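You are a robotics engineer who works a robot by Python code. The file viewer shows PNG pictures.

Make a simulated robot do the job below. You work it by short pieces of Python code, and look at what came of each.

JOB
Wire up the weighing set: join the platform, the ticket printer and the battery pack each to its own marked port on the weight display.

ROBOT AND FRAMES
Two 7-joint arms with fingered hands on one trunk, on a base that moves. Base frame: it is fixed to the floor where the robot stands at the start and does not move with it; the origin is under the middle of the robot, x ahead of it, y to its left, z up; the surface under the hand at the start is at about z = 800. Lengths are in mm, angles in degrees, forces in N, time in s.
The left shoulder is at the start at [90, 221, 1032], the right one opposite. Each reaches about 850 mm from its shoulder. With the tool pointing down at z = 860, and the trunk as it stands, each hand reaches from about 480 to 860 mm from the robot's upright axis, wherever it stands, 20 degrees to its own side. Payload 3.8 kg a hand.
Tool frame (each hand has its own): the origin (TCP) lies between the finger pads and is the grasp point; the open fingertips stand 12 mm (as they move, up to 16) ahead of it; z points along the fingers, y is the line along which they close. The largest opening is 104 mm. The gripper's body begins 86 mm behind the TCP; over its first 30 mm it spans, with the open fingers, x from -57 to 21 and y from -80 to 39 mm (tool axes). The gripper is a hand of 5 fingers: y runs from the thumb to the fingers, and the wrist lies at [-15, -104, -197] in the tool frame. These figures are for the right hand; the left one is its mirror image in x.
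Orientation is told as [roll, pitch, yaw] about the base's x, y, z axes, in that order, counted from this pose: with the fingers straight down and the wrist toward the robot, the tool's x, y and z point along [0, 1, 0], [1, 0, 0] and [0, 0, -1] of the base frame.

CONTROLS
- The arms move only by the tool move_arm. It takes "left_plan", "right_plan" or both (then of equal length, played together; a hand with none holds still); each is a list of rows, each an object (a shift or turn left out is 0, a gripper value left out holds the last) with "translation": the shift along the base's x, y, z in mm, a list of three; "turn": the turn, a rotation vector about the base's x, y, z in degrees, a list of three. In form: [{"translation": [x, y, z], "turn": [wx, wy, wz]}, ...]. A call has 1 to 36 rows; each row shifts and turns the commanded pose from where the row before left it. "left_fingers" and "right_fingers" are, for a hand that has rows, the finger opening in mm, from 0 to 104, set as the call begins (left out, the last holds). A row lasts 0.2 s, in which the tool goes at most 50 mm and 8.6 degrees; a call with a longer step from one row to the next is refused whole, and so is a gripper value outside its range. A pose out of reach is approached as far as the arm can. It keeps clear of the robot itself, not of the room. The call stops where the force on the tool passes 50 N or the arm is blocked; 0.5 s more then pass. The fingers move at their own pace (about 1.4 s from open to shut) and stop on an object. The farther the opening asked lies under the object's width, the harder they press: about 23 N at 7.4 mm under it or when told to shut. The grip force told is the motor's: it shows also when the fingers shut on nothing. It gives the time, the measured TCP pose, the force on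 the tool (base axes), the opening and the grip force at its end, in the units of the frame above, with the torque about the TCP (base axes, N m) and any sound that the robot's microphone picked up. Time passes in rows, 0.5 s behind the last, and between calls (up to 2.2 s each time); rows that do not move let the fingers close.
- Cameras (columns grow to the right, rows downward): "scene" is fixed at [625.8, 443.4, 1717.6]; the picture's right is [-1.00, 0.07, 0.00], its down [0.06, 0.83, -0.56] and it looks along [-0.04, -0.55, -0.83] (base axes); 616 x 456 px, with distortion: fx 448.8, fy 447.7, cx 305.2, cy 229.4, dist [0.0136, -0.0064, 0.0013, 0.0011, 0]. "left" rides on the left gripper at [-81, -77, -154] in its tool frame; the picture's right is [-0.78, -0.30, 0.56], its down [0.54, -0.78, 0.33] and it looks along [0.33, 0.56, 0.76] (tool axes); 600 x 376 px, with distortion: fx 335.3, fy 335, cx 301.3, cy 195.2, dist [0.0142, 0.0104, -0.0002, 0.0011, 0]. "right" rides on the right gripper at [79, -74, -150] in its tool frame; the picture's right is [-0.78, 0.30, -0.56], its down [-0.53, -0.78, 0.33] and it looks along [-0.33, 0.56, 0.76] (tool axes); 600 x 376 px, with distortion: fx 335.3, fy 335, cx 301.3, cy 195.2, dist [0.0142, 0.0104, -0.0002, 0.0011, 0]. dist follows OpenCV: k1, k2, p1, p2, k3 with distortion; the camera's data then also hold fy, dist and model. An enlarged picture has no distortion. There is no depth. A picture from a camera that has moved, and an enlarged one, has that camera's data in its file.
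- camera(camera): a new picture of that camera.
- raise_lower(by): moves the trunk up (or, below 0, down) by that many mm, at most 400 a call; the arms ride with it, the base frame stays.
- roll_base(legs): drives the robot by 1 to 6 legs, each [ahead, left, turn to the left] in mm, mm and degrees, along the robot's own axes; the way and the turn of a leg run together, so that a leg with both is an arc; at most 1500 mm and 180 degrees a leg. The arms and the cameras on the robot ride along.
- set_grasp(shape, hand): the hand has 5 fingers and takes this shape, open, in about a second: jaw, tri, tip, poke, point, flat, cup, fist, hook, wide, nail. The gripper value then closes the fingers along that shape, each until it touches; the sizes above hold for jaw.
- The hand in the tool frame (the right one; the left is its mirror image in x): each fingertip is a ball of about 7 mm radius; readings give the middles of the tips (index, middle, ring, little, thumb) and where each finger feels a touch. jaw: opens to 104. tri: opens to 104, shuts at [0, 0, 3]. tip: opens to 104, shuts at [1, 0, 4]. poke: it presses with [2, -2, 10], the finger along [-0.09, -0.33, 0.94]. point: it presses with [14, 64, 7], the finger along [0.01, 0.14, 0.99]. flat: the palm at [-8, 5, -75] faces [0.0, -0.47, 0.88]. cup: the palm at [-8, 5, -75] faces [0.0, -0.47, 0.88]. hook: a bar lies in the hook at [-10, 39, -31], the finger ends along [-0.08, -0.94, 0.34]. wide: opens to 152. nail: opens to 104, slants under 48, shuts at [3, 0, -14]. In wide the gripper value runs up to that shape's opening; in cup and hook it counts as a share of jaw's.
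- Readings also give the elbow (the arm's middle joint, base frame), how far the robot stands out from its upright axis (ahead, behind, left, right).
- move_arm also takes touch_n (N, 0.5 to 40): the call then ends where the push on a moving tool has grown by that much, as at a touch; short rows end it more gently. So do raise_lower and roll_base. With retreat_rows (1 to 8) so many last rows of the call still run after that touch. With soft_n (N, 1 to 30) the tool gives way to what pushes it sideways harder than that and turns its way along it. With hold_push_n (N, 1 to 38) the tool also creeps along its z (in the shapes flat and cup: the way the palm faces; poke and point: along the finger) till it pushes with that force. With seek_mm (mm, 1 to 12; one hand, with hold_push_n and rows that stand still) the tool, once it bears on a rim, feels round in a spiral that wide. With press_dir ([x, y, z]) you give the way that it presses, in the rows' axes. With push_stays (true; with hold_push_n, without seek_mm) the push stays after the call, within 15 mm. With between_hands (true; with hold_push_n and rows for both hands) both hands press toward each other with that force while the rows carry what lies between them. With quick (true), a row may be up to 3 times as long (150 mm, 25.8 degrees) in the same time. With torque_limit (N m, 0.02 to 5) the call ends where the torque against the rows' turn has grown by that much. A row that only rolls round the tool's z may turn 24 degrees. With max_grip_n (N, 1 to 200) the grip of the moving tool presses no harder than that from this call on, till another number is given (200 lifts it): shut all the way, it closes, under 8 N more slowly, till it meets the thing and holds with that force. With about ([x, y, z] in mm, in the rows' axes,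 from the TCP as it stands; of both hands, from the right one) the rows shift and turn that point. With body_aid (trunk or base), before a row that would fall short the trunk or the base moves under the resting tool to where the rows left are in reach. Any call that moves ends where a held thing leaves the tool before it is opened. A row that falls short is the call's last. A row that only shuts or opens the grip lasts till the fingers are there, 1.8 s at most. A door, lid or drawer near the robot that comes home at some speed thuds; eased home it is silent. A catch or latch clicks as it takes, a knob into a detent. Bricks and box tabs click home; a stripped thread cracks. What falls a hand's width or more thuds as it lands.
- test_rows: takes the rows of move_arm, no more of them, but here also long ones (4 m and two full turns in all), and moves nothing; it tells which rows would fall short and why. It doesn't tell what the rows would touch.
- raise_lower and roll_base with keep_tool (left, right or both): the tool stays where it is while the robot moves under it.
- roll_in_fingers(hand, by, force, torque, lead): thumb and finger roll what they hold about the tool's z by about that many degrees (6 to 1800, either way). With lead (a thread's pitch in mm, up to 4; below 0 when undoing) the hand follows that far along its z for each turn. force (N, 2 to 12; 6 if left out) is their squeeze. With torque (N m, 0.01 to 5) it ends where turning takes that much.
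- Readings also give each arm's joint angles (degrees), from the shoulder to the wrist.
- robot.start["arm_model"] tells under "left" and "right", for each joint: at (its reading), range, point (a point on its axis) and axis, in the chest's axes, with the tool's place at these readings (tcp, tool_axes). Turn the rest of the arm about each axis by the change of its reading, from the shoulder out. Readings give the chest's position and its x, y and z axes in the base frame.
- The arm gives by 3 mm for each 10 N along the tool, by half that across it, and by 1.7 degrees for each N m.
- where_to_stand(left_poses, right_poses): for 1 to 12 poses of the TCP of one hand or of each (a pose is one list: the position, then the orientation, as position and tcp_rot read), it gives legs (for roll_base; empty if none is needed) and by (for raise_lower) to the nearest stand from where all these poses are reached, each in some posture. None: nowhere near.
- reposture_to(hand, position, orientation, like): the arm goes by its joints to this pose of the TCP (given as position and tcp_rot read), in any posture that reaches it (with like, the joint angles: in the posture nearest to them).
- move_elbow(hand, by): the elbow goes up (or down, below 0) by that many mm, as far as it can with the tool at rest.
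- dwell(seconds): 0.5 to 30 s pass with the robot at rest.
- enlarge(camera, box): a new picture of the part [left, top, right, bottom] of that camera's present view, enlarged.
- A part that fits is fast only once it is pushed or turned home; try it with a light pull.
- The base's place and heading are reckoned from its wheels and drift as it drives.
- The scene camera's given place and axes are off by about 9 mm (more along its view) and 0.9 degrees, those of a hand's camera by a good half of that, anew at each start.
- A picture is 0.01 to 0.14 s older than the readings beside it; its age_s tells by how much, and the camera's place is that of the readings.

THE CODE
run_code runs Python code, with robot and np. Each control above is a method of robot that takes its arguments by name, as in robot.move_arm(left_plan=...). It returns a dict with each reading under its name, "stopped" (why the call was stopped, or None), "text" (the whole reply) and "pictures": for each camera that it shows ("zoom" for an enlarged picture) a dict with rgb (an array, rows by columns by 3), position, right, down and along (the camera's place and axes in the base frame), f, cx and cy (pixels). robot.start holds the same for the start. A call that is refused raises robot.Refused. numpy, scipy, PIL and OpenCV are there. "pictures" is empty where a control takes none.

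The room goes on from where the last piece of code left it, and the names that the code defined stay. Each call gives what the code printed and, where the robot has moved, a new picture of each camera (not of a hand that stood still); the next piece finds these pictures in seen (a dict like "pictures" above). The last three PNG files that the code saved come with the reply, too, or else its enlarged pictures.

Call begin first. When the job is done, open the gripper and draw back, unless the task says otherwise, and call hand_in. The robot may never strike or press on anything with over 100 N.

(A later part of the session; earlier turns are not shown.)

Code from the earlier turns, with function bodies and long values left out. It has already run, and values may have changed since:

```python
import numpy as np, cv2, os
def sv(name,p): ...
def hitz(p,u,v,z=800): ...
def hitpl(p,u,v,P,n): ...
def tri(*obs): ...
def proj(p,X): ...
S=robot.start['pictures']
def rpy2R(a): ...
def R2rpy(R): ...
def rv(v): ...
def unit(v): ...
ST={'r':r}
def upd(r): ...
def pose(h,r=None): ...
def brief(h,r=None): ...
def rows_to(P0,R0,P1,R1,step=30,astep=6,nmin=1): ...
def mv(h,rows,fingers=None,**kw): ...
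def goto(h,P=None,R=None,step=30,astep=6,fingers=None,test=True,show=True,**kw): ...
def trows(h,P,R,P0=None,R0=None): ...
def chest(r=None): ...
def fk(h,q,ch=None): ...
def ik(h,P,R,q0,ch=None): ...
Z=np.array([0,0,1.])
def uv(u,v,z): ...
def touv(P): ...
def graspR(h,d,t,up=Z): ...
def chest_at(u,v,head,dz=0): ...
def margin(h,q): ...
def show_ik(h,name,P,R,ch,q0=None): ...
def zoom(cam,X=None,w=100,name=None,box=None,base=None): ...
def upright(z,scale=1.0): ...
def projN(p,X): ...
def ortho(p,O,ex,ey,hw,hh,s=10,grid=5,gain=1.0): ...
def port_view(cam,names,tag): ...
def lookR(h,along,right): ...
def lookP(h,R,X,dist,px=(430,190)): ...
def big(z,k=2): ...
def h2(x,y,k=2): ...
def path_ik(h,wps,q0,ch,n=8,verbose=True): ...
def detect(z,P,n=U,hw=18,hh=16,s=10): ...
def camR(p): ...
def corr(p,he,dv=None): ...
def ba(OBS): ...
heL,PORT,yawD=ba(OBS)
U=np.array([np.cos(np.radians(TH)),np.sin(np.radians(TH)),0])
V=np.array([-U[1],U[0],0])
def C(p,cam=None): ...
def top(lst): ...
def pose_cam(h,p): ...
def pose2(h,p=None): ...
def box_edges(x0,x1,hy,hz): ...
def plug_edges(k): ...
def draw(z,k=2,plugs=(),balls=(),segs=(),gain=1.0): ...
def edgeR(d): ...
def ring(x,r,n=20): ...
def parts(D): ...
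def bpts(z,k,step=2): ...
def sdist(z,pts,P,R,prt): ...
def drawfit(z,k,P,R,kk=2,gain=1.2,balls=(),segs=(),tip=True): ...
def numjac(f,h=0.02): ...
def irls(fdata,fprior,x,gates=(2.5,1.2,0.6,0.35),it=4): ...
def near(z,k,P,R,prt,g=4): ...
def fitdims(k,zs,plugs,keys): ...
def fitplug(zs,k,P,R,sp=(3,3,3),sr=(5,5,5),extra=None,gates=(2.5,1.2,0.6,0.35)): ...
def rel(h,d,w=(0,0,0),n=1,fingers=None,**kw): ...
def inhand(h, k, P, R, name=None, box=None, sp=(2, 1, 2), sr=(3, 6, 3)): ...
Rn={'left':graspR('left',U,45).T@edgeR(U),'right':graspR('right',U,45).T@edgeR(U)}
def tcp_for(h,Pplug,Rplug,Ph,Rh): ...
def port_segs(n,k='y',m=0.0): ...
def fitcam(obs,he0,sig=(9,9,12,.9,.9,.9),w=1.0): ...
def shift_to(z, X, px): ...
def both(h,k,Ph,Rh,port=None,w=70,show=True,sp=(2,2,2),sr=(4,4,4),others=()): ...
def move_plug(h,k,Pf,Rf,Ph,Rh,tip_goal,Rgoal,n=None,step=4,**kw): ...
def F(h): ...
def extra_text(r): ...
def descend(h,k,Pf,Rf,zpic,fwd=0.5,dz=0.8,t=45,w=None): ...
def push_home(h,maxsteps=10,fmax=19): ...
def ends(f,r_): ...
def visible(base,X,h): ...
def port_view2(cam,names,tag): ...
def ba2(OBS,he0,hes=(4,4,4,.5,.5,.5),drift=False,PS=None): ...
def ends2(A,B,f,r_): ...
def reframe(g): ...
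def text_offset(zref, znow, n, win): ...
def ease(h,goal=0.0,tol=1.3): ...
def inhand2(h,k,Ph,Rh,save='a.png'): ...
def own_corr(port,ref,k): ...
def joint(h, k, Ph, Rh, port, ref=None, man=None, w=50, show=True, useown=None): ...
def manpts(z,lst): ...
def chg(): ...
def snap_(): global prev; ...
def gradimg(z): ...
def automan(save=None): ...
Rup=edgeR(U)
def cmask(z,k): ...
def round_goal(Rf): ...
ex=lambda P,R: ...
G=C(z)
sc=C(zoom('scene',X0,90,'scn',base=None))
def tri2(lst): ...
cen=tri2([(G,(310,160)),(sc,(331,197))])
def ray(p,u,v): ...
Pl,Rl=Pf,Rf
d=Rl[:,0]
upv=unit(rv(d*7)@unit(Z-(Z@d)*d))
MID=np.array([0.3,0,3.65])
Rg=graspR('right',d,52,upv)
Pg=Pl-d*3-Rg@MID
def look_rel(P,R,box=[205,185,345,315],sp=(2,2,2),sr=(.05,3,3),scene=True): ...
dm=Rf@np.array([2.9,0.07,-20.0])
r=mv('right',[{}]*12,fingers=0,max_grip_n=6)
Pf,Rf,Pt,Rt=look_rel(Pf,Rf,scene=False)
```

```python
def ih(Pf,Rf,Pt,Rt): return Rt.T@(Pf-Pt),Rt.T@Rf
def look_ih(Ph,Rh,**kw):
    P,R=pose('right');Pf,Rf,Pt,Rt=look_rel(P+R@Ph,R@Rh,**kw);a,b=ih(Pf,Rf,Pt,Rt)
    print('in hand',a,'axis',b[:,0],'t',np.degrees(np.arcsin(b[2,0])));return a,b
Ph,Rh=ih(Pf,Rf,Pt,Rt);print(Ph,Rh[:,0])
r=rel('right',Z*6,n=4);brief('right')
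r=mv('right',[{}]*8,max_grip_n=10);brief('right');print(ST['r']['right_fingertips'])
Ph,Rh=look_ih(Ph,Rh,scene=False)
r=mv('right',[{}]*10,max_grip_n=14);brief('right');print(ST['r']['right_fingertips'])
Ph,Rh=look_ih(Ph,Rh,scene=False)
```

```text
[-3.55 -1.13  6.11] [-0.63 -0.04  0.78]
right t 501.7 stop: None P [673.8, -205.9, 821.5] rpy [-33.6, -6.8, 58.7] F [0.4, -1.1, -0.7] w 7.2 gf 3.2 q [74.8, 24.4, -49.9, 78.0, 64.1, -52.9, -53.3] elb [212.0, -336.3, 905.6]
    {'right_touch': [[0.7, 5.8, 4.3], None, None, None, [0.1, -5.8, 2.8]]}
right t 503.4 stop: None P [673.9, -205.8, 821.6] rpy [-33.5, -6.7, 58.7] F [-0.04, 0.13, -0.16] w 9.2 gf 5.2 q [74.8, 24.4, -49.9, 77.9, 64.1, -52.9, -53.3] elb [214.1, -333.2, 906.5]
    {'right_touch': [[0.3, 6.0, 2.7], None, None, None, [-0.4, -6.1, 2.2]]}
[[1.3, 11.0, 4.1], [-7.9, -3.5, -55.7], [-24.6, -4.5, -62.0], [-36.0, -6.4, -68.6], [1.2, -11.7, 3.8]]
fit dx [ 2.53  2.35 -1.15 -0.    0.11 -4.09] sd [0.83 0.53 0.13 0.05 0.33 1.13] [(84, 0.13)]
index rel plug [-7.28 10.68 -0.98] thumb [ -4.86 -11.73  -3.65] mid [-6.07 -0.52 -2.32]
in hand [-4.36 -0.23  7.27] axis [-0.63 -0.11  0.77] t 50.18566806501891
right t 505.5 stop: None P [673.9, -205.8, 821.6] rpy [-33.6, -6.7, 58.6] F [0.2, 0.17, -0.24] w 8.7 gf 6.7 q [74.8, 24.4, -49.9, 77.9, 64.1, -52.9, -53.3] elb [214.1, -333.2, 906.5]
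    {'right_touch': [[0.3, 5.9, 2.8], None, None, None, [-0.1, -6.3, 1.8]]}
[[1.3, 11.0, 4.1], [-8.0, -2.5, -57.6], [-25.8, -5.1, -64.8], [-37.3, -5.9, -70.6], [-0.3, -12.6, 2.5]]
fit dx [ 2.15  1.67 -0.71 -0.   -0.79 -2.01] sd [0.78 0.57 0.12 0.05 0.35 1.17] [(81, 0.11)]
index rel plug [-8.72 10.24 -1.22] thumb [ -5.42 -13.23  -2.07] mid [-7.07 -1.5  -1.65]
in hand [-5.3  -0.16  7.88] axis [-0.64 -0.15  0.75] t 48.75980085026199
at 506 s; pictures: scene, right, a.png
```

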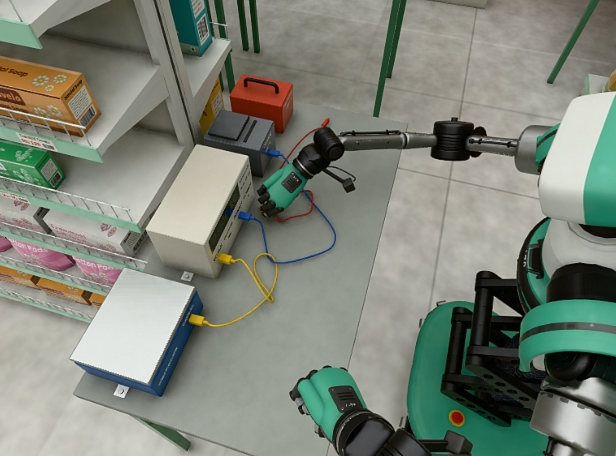

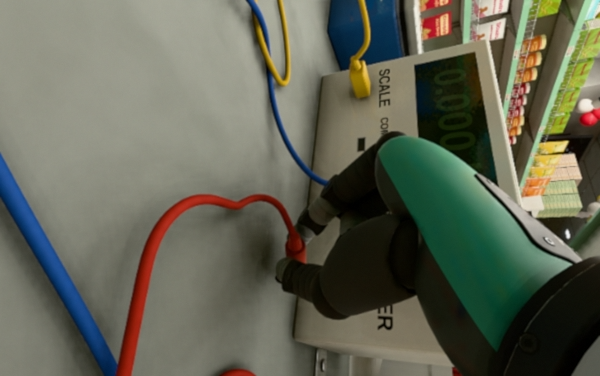

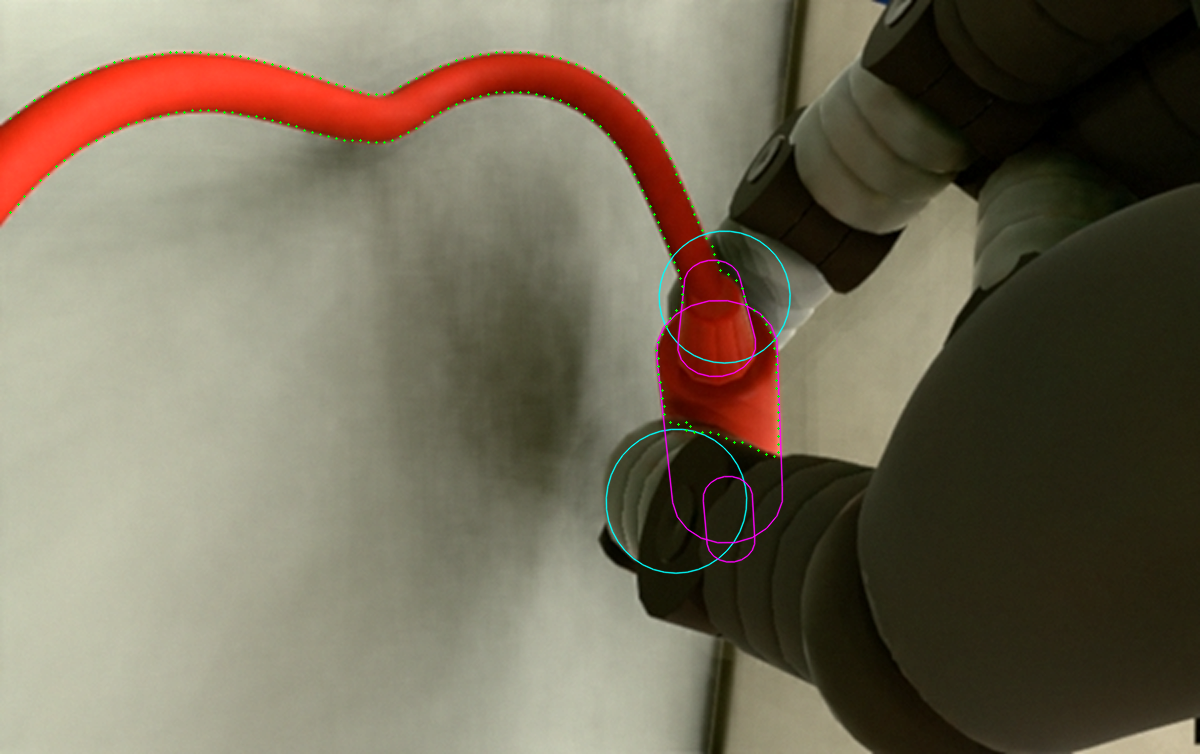

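```python
for k in range(2):
    r=mv('right',[{}]*8,max_grip_n=26);brief('right');print(ST['r']['right_fingertips'])
    Ph,Rh=look_ih(Ph,Rh,scene=False)
```

```text
right t 507.2 stop: None P [673.9, -205.8, 821.5] rpy [-33.6, -6.7, 58.6] F [0.06, -0.04, 0.03] w 7.7 gf 10.5 q [74.8, 24.4, -49.9, 77.9, 64.1, -52.9, -53.3] elb [214.1, -333.2, 906.5]
    {'right_touch': [[1.0, 6.1, 2.2], None, None, None, [-0.1, -5.5, 3.0]]}
[[2.3, 10.5, 4.1], [-8.0, -2.5, -57.6], [-25.2, -3.6, -66.4], [-37.3, -5.9, -70.6], [-0.3, -12.6, 2.5]]
fit dx [ 1.43  1.73 -1.42  0.   -0.57  1.01] sd [0.76 0.6  0.14 0.05 0.4  1.14] [(73, 0.12)]
index rel plug [-9.56  9.75 -1.63] thumb [ -6.07 -13.29  -1.66] mid [-7.81 -1.77 -1.64]
in hand [-5.31 -0.11  8.42] axis [-0.65 -0.13  0.75] t 48.40221826687746
right t 508.9 stop: None P [673.9, -205.8, 821.5] rpy [-33.4, -6.7, 58.6] F [-0.11, -0.02, 0.12] w 7.3 gf 10.1 q [74.8, 24.4, -49.9, 77.9, 64.1, -52.9, -53.3] elb [214.1, -333.2, 906.5]
    {'right_touch': [[-0.2, 5.8, 3.7], None, None, None, [-0.1, -5.8, 2.1]]}
[[0.8, 9.5, 3.3], [-8.0, -2.5, -57.6], [-25.2, -3.6, -66.4], [-37.3, -5.9, -70.6], [-1.2, -10.8, 3.0]]
fit dx [ 1.07  1.56 -0.79 -0.   -0.13 -1.39] sd [0.76 0.59 0.14 0.05 0.38 1.19] [(76, 0.11)]
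index rel plug [-9.35  8.3  -0.41] thumb [ -5.15 -11.64  -1.35] mid [-7.25 -1.67 -0.88]
in hand [-5.6  -0.01  8.31] axis [-0.65 -0.15  0.74] t 47.967545789331844
at 509 s; pictures: scene, a.png
```

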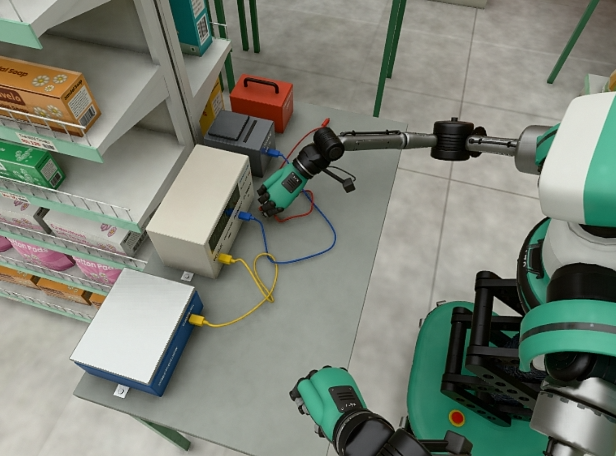

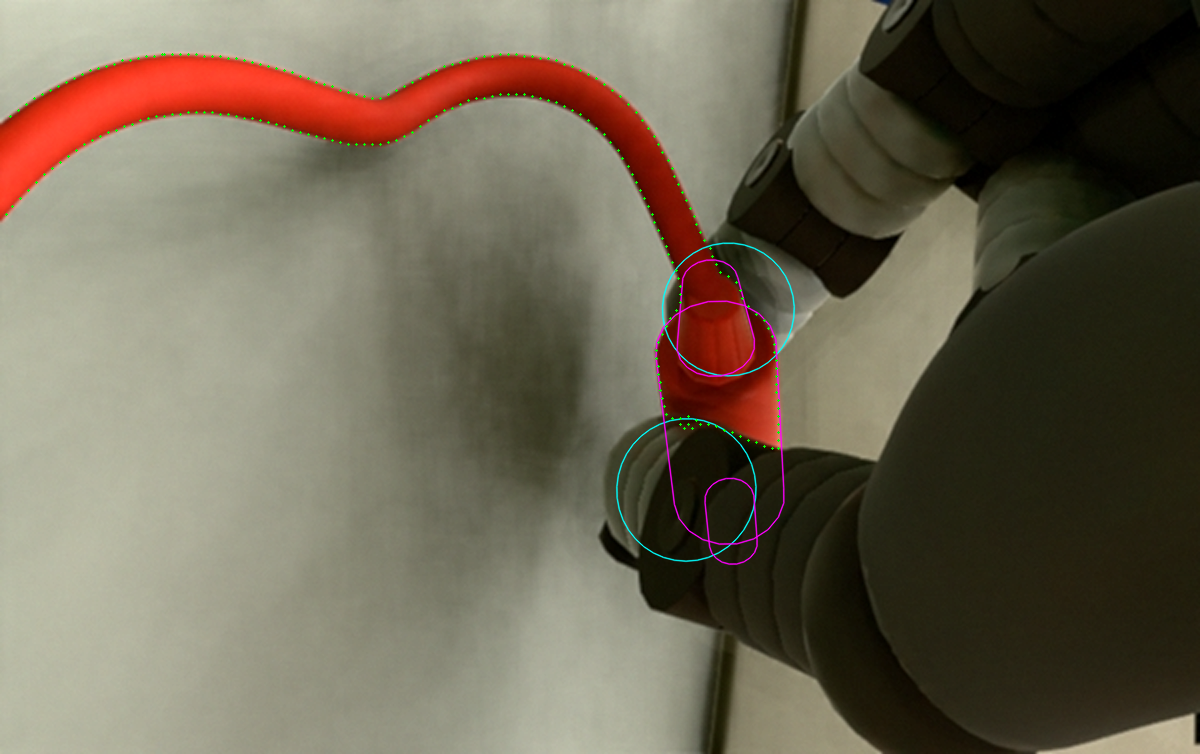

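```python
def frame_ax(a):
    a=unit(a);y=unit(np.array([0,1.,0])-a[1]*a);return np.column_stack([a,y,np.cross(a,y)])
Rh=frame_ax(Rh[:,0]);print(Rh,Rn['right'])
r=rel('right',Z*30-U*4,n=5,touch_n=4);brief('right')
Pg,Rg=tcp_for('right',PORT['pow']-U*(23+14),Rup,Ph,Rh)
goto('right',Pg,Rg,step=4,astep=3,touch_n=3)
Ph,Rh=look_ih(Ph,Rh,scene=False);Rh=frame_ax(Rh[:,0])
Ph,Rh,Pf,Rf=joint('right','r',Ph,Rh,'pow','comp',None)
```

```text
[[-0.65 -0.1  -0.75]
 [-0.15  0.99  0.  ]
 [ 0.74  0.12 -0.66]] [[-0.67  0.   -0.74]
 [ 0.    1.    0.  ]
 [ 0.74  0.   -0.67]]
right t 510.5 stop: None P [668.6, -203.3, 853.0] rpy [-33.5, -6.7, 58.6] F [0.4, 1.0, 1.0] w 7.3 gf 9.9 q [76.9, 25.0, -49.0, 80.4, 64.2, -56.2, -50.8] elb [215.9, -333.3, 916.5]
    {'right_touch': [[0.1, 6.1, 3.5], None, None, None, [-0.3, -6.7, 2.5]]}
right t 512.8 stop: None P [675.2, -218.4, 845.0] rpy [-48.7, 0.1, 78.9] F [0.6, -0.9, -0.3] w 7.3 gf 9.7 q [74.1, 27.4, -47.0, 78.0, 77.6, -52.8, -87.6] elb [203.2, -340.7, 907.3]
    {'right_touch': [[0.0, 6.0, 3.2], None, None, None, [0.1, -6.0, 1.8]]}
   err [ 1.01 -1.12 -2.09] rot 0.13
fit dx [ 1.34  1.49 -0.44  0.   -0.18 -2.21] sd [0.75 0.59 0.22 0.05 0.51 1.21] [(75, 0.14)]
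index rel plug [-11.     7.04  -1.13] thumb [ -6.02 -12.67   0.57] mid [-8.51 -2.82 -0.28]
in hand [-6.29  0.48  9.63] axis [-0.65 -0.19  0.74] t 47.34855928254321
no own ref
dx [-0.61 -1.27  1.79 -0.    3.64  9.65] own shift [ 0.57 -2.28  2.13] sd [1.28 0.71 0.87 0.05 0.23 0.29] [(74, 0.14), (82, 0.11)]
TIP-PORT [-12.22   2.46  -2.14] dir [ 0.99  0.13 -0.06] y axis [-0.13  0.99  0.  ]
in hand [-5.33  1.69  9.05] [ 0.34  4.16 -1.43]
at 513 s; pictures: scene, right, a.png, b.png
```

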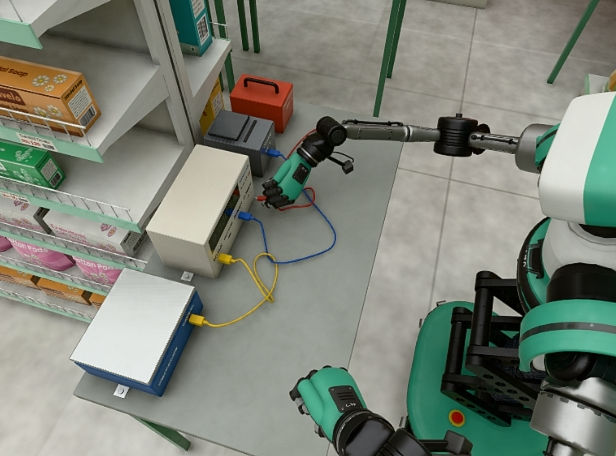

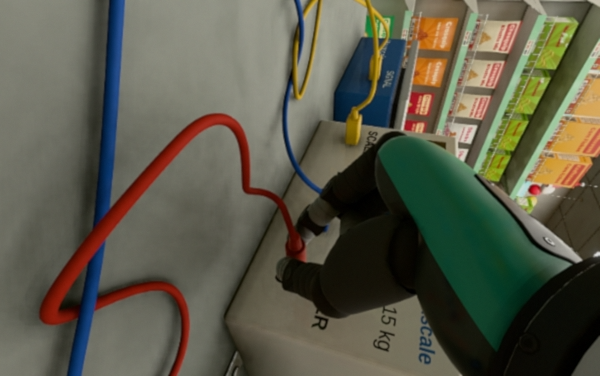

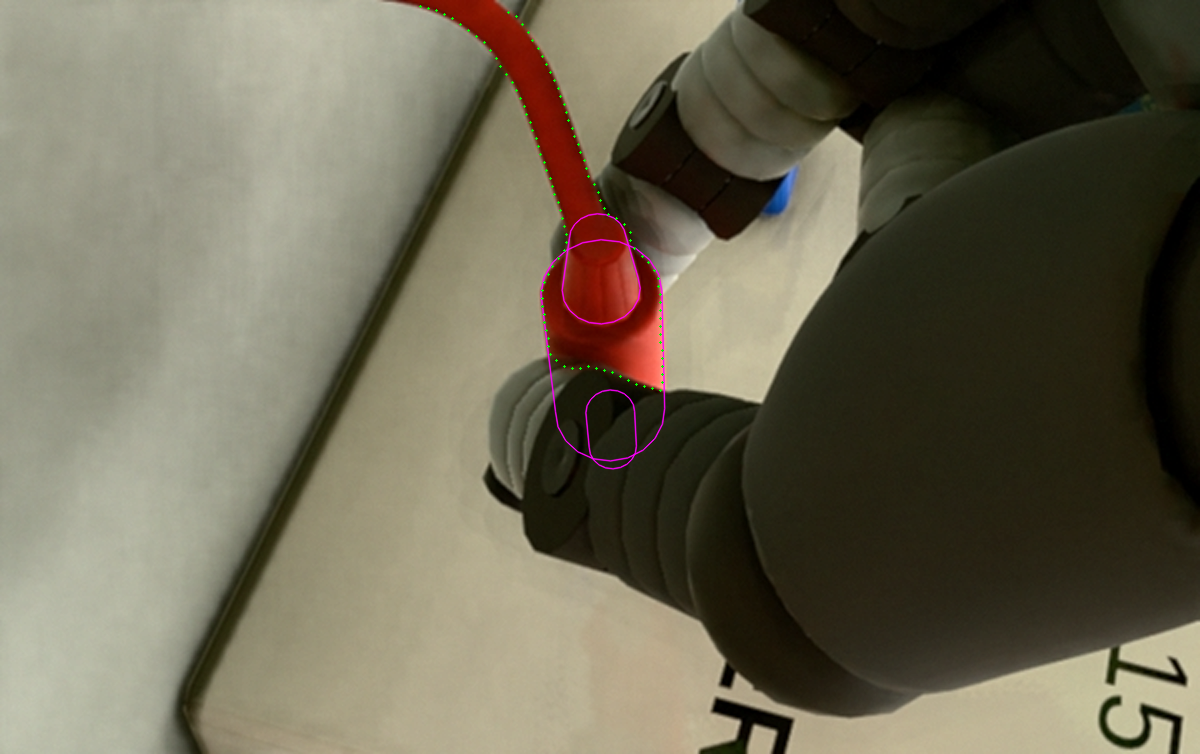

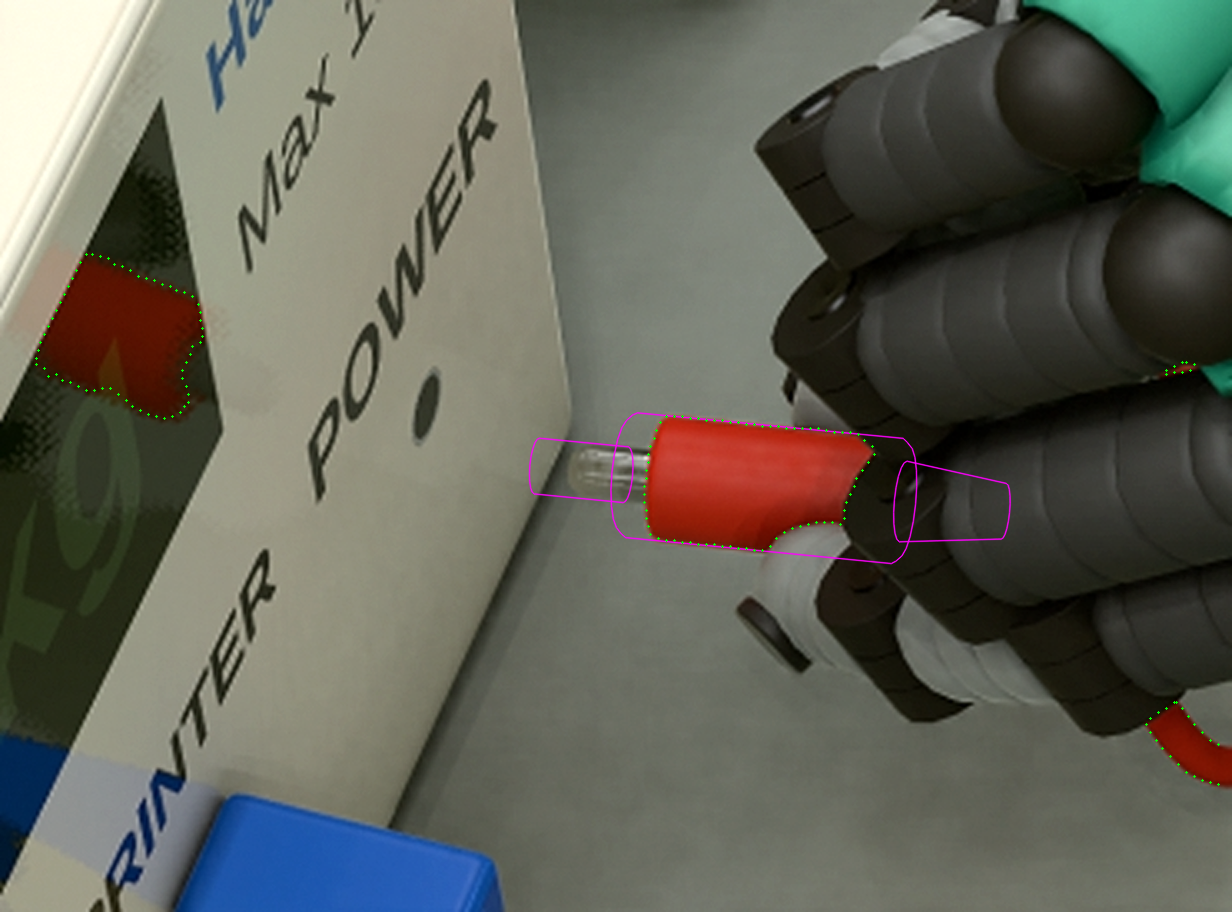

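```python
Ph=np.array([-3.4,-0.3,6.0]);Rh=frame_ax(Rh[:,0])
Ph,Rh,Pf,Rf=joint('right','r',Ph,Rh,'pow',None,None,show=False)
move_plug('right','r',Pf,Rf,Ph,Rh,PORT['pow']-U*8,round_goal(Rf),touch_n=3)
Ph,Rh,Pf,Rf=joint('right','r',Ph,Rh,'pow','comp',None)
```

```text
dx [ 0.62 -0.74  1.25  0.    0.11 -0.19] own shift [-1.39 -2.28  1.46] sd [0.31 0.65 0.85 0.05 0.25 0.34] [(74, 0.16), (110, 0.1)]
TIP-PORT [-15.23   1.52  -2.54] dir [ 0.99  0.12 -0.06] y axis [-0.13  0.99 -0.  ]
in hand [-4.8   1.    7.96] [-0.06  4.28 -1.61]
move [6.69 2.47 0.54] turn [ 0.   -3.59 -7.14]
right t 514.0 stop: None P [683.6, -216.6, 845.4] rpy [-52.4, 0.6, 71.9] F [-0.3, -0.5, 0.4] w 7.3 gf 9.8 q [72.5, 27.9, -48.8, 82.8, 65.4, -46.6, -75.6] elb [197.6, -341.4, 902.4]
    {'right_touch': [[0.1, 6.0, 3.4], None, None, None, [-0.2, -6.8, 2.3]]}
dx [-1.21 -1.49  0.52  0.    0.43 -0.78] own shift [-0.5  -1.02  0.34] sd [0.16 0.19 0.2  0.05 0.24 0.36] [(76, 0.15), (99, 0.12)]
TIP-PORT [-8.7   1.26 -0.77] dir [ 1.   -0.01 -0.  ] y axis [ 0.01  1.   -0.01]
in hand [-4.51  0.55  7.28] [-0.08  4.71 -2.39]
at 514 s; pictures: scene, right, a.png, b.png
```

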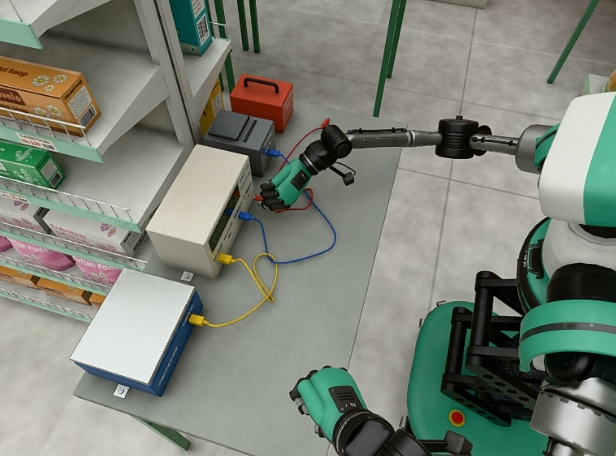

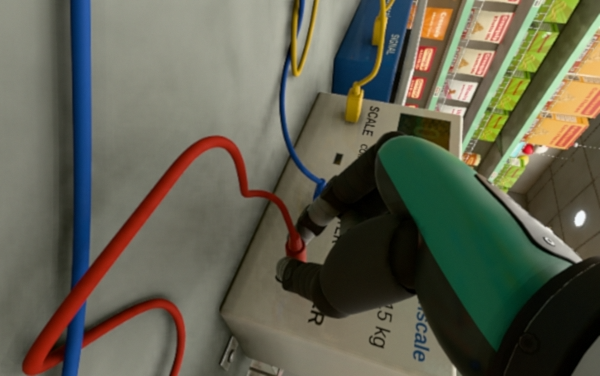

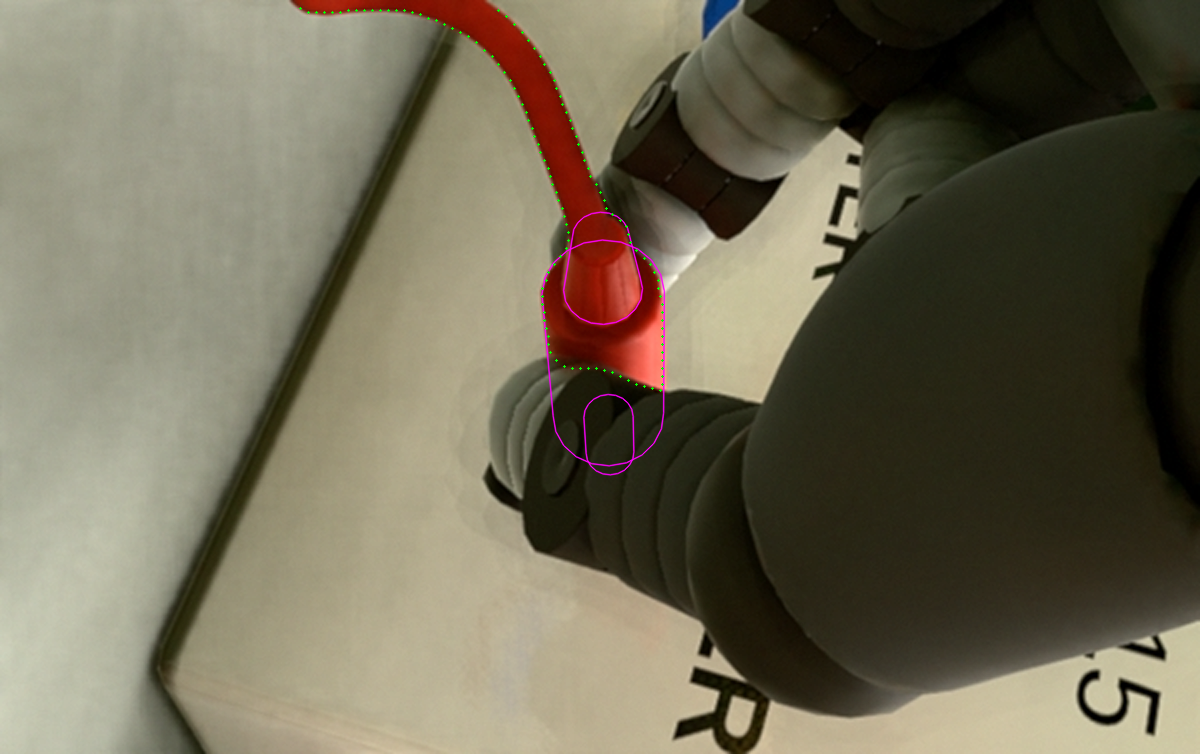

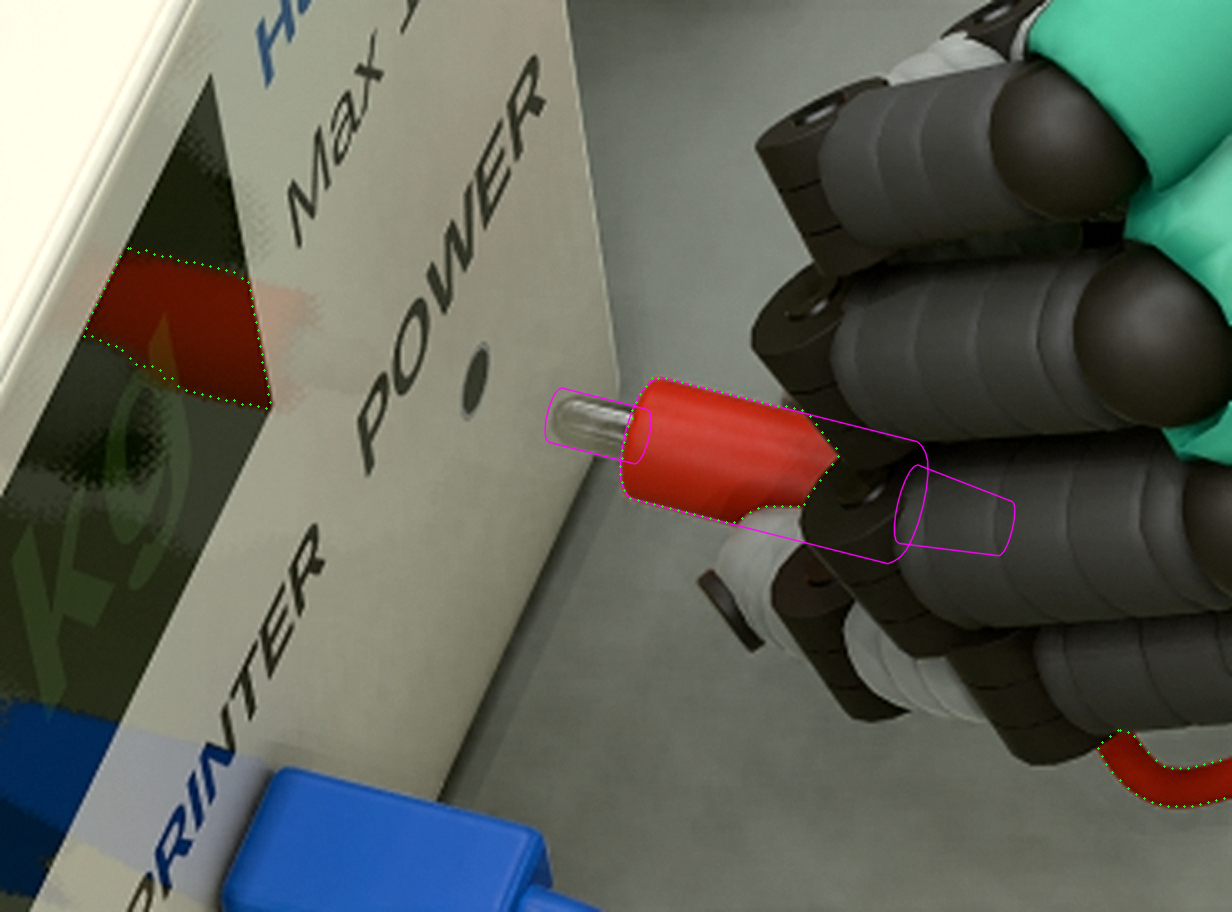

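```python
rel('right',U*6.5-V*1.2+Z*0.7,n=4,touch_n=3);brief('right')
Ph,Rh,Pf,Rf=joint('right','r',Ph,Rh,'pow','comp',None)
```

```text
right t 515.2 stop: None P [688.7, -220.6, 846.9] rpy [-52.4, 0.6, 71.9] F [0.1, 0.3, -0.7] w 7.3 gf 10.3 q [73.3, 27.0, -48.7, 80.5, 66.5, -46.6, -77.5] elb [201.5, -338.0, 903.4]
    {'right_touch': [[0.0, 5.2, 2.5], None, None, None, [-0.1, -5.9, 2.3]]}
dx [-1.18  0.37  1.17  0.   -1.18  0.09] own shift [-1.89  0.02  1.19] sd [0.17 0.19 0.2  0.05 0.23 0.4 ] [(76, 0.14), (94, 0.11)]
TIP-PORT [-0.99 -0.94  0.57] dir [ 1.   -0.01  0.02] y axis [ 0.01  1.   -0.01]
in hand [-4.95  0.91  7.86] [-0.1   3.53 -2.3 ]
at 515 s; pictures: scene, right, a.png, b.png
```

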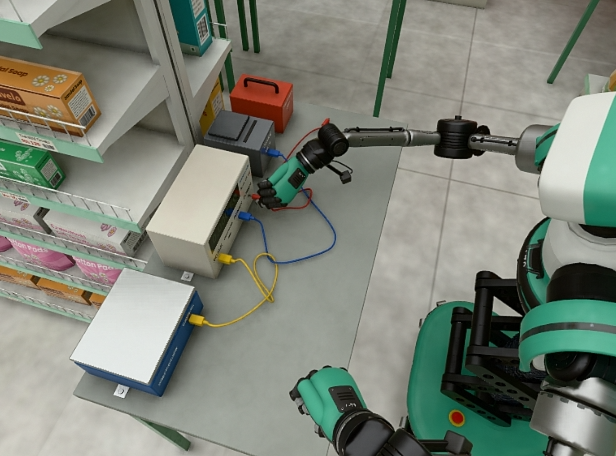

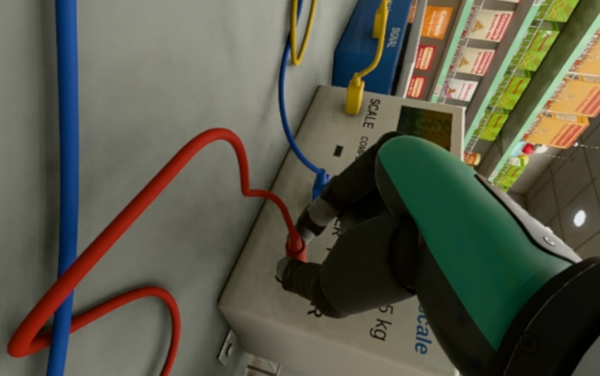

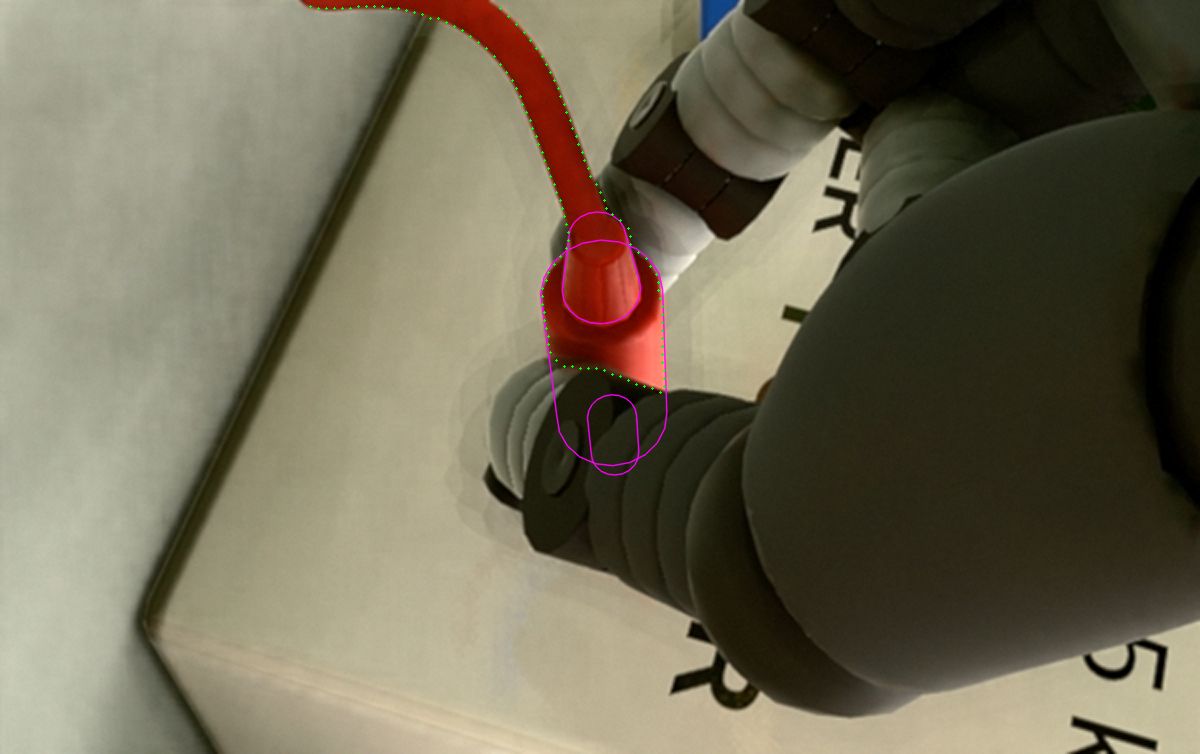

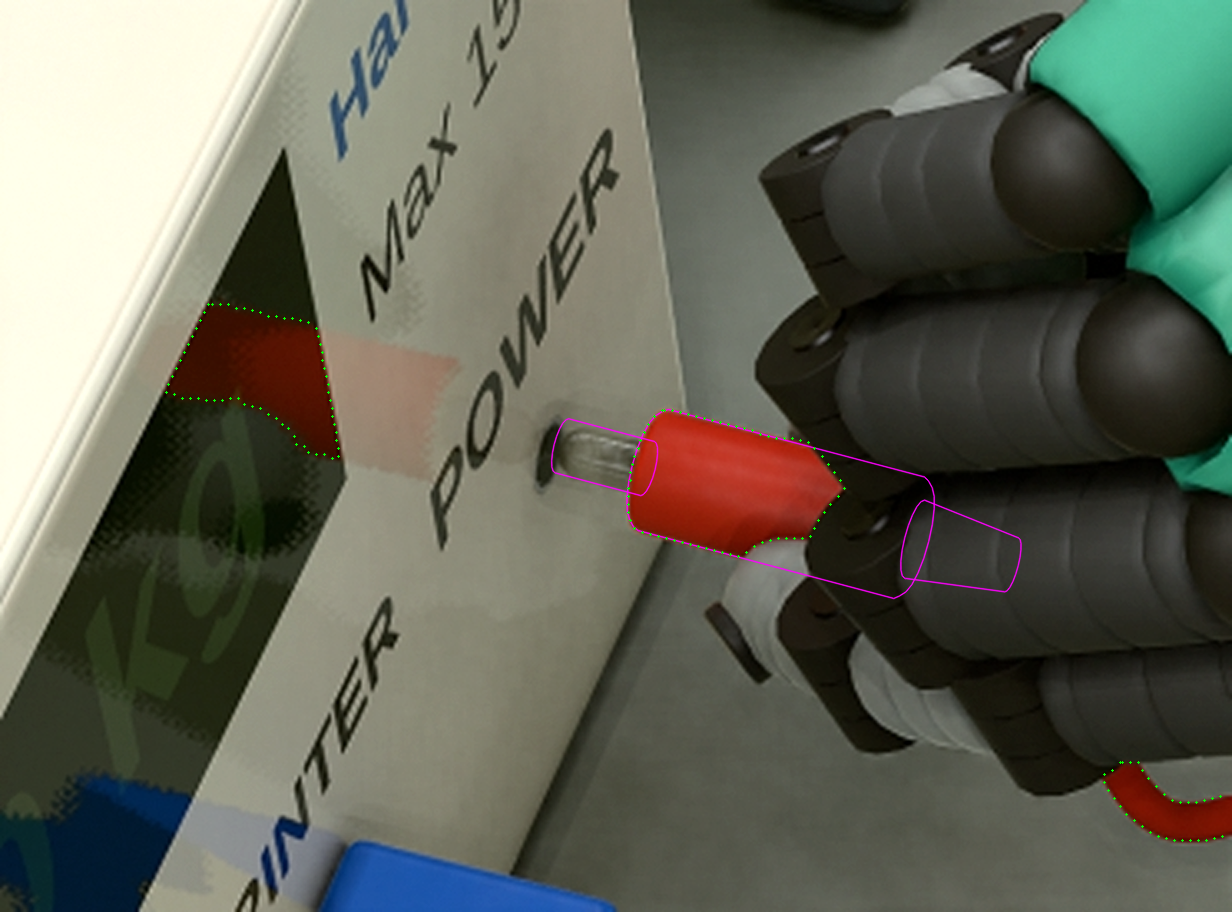

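```python
rel('right',V*0.6-Z*0.4,n=1,touch_n=3,max_grip_n=20)
r=rel('right',U*4,n=5,touch_n=4);brief('right');print(F('right'),extra_text(r))
Ph,Rh,Pf,Rf=joint('right','r',Ph,Rh,'pow','comp',None)
```

```text
right t 516.9 stop: None P [691.7, -221.6, 845.6] rpy [-52.4, 0.6, 71.9] F [-1.9, -0.2, 0.2] w 7.6 gf 9.4 q [73.6, 26.4, -48.8, 79.3, 66.8, -46.5, -78.1] elb [205.0, -334.7, 903.1]
    {'right_touch': [[0.4, 4.9, 4.0], None, None, None, [0.4, -7.3, 2.9]]}
[-1.72 -0.83  0.2 ] []
dx [-2.08 -2.78  0.42  0.    0.79  1.41] own shift [-0.81 -1.08  0.1 ] sd [0.16 0.19 0.2  0.05 0.26 0.39] [(71, 0.15), (93, 0.11)]
TIP-PORT [ 1.45 -0.24 -0.22] dir [1.   0.02 0.  ] y axis [-0.02  1.   -0.01]
in hand [-4.36 -0.73  6.61] [-0.04  4.32 -0.9 ]
at 517 s; pictures: scene, right, a.png, b.png
```

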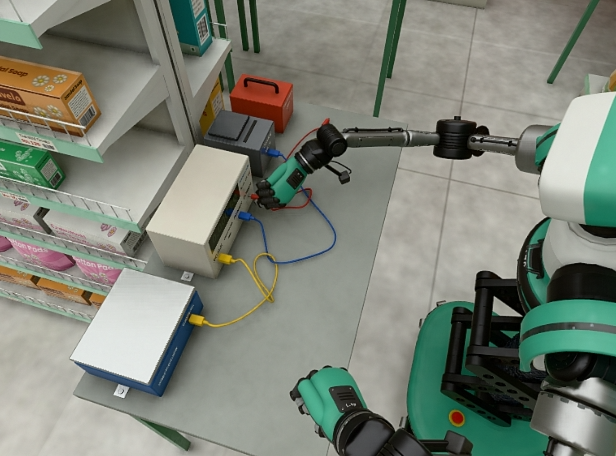

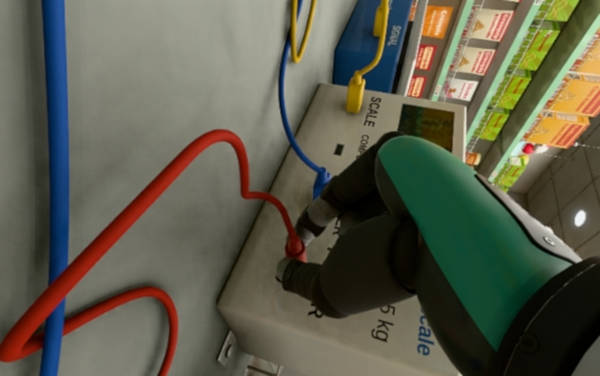

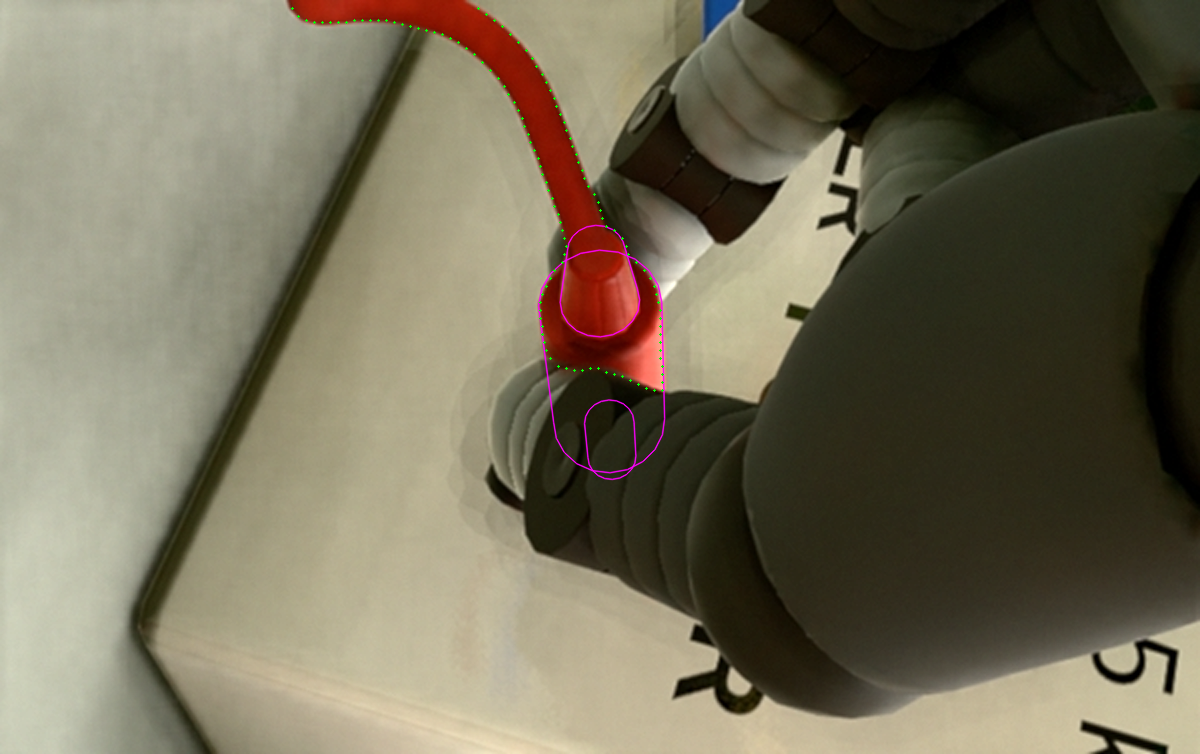

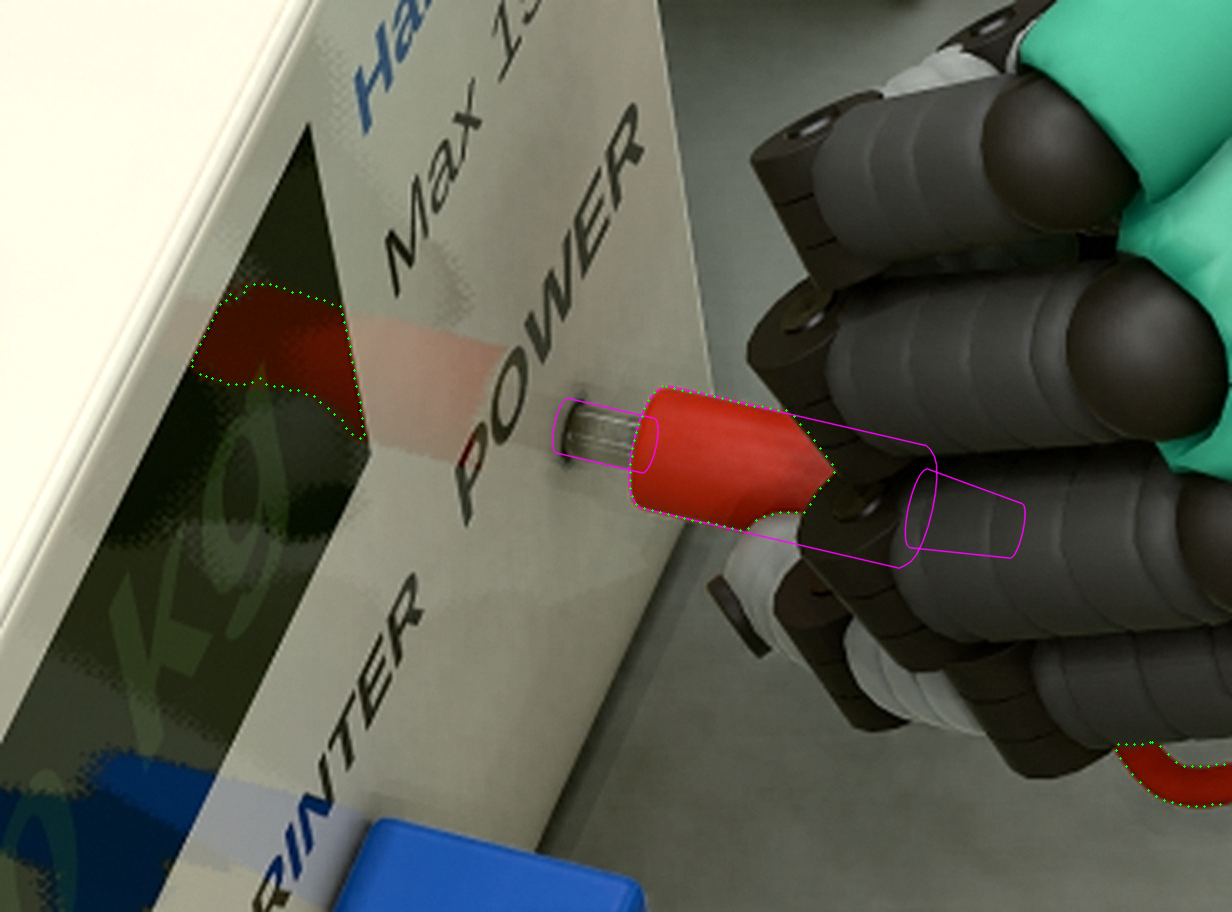

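```python
for i in range(3):
    r=rel('right',U*2,n=3,touch_n=8);print(F('right'),touv(pose('right')[0]),r['right_grasp_force'],r['right_touch'],extra_text(r))
Ph,Rh,Pf,Rf=joint('right','r',Ph,Rh,'pow','comp',None)
```

```text
[-2.31 -2.43  0.7 ] [729.01  25.04 847.1 ] 20.1 [[5.6, 5.1, 3.3], None, None, None, [1.3, -7.2, 3.2]] []
[-5.04  0.41 -0.7 ] [728.3   29.35 845.3 ] 19.6 [[1.2, 5.2, 3.4], None, None, None, [1.0, -7.1, 1.9]] []
[-5.32  0.31 -0.5 ] [729.38  27.83 845.3 ] 20.1 [[0.6, 5.4, 3.2], None, None, None, [0.3, -5.5, 1.4]] []
dx [-2.26 -0.11  1.05  0.   -2.03 -2.94] own shift [-0.87 -0.59  1.02] sd [0.16 0.19 0.19 0.05 0.25 0.41] [(71, 0.14), (88, 0.09)]
TIP-PORT [ 3.97 -0.05  0.16] dir [ 1.   -0.03  0.03] y axis [ 0.03  1.   -0.01]
in hand [-3.55 -0.23  5.5 ] [-0.16  2.28 -3.83]
at 520 s; pictures: scene, right, a.png, b.png
```

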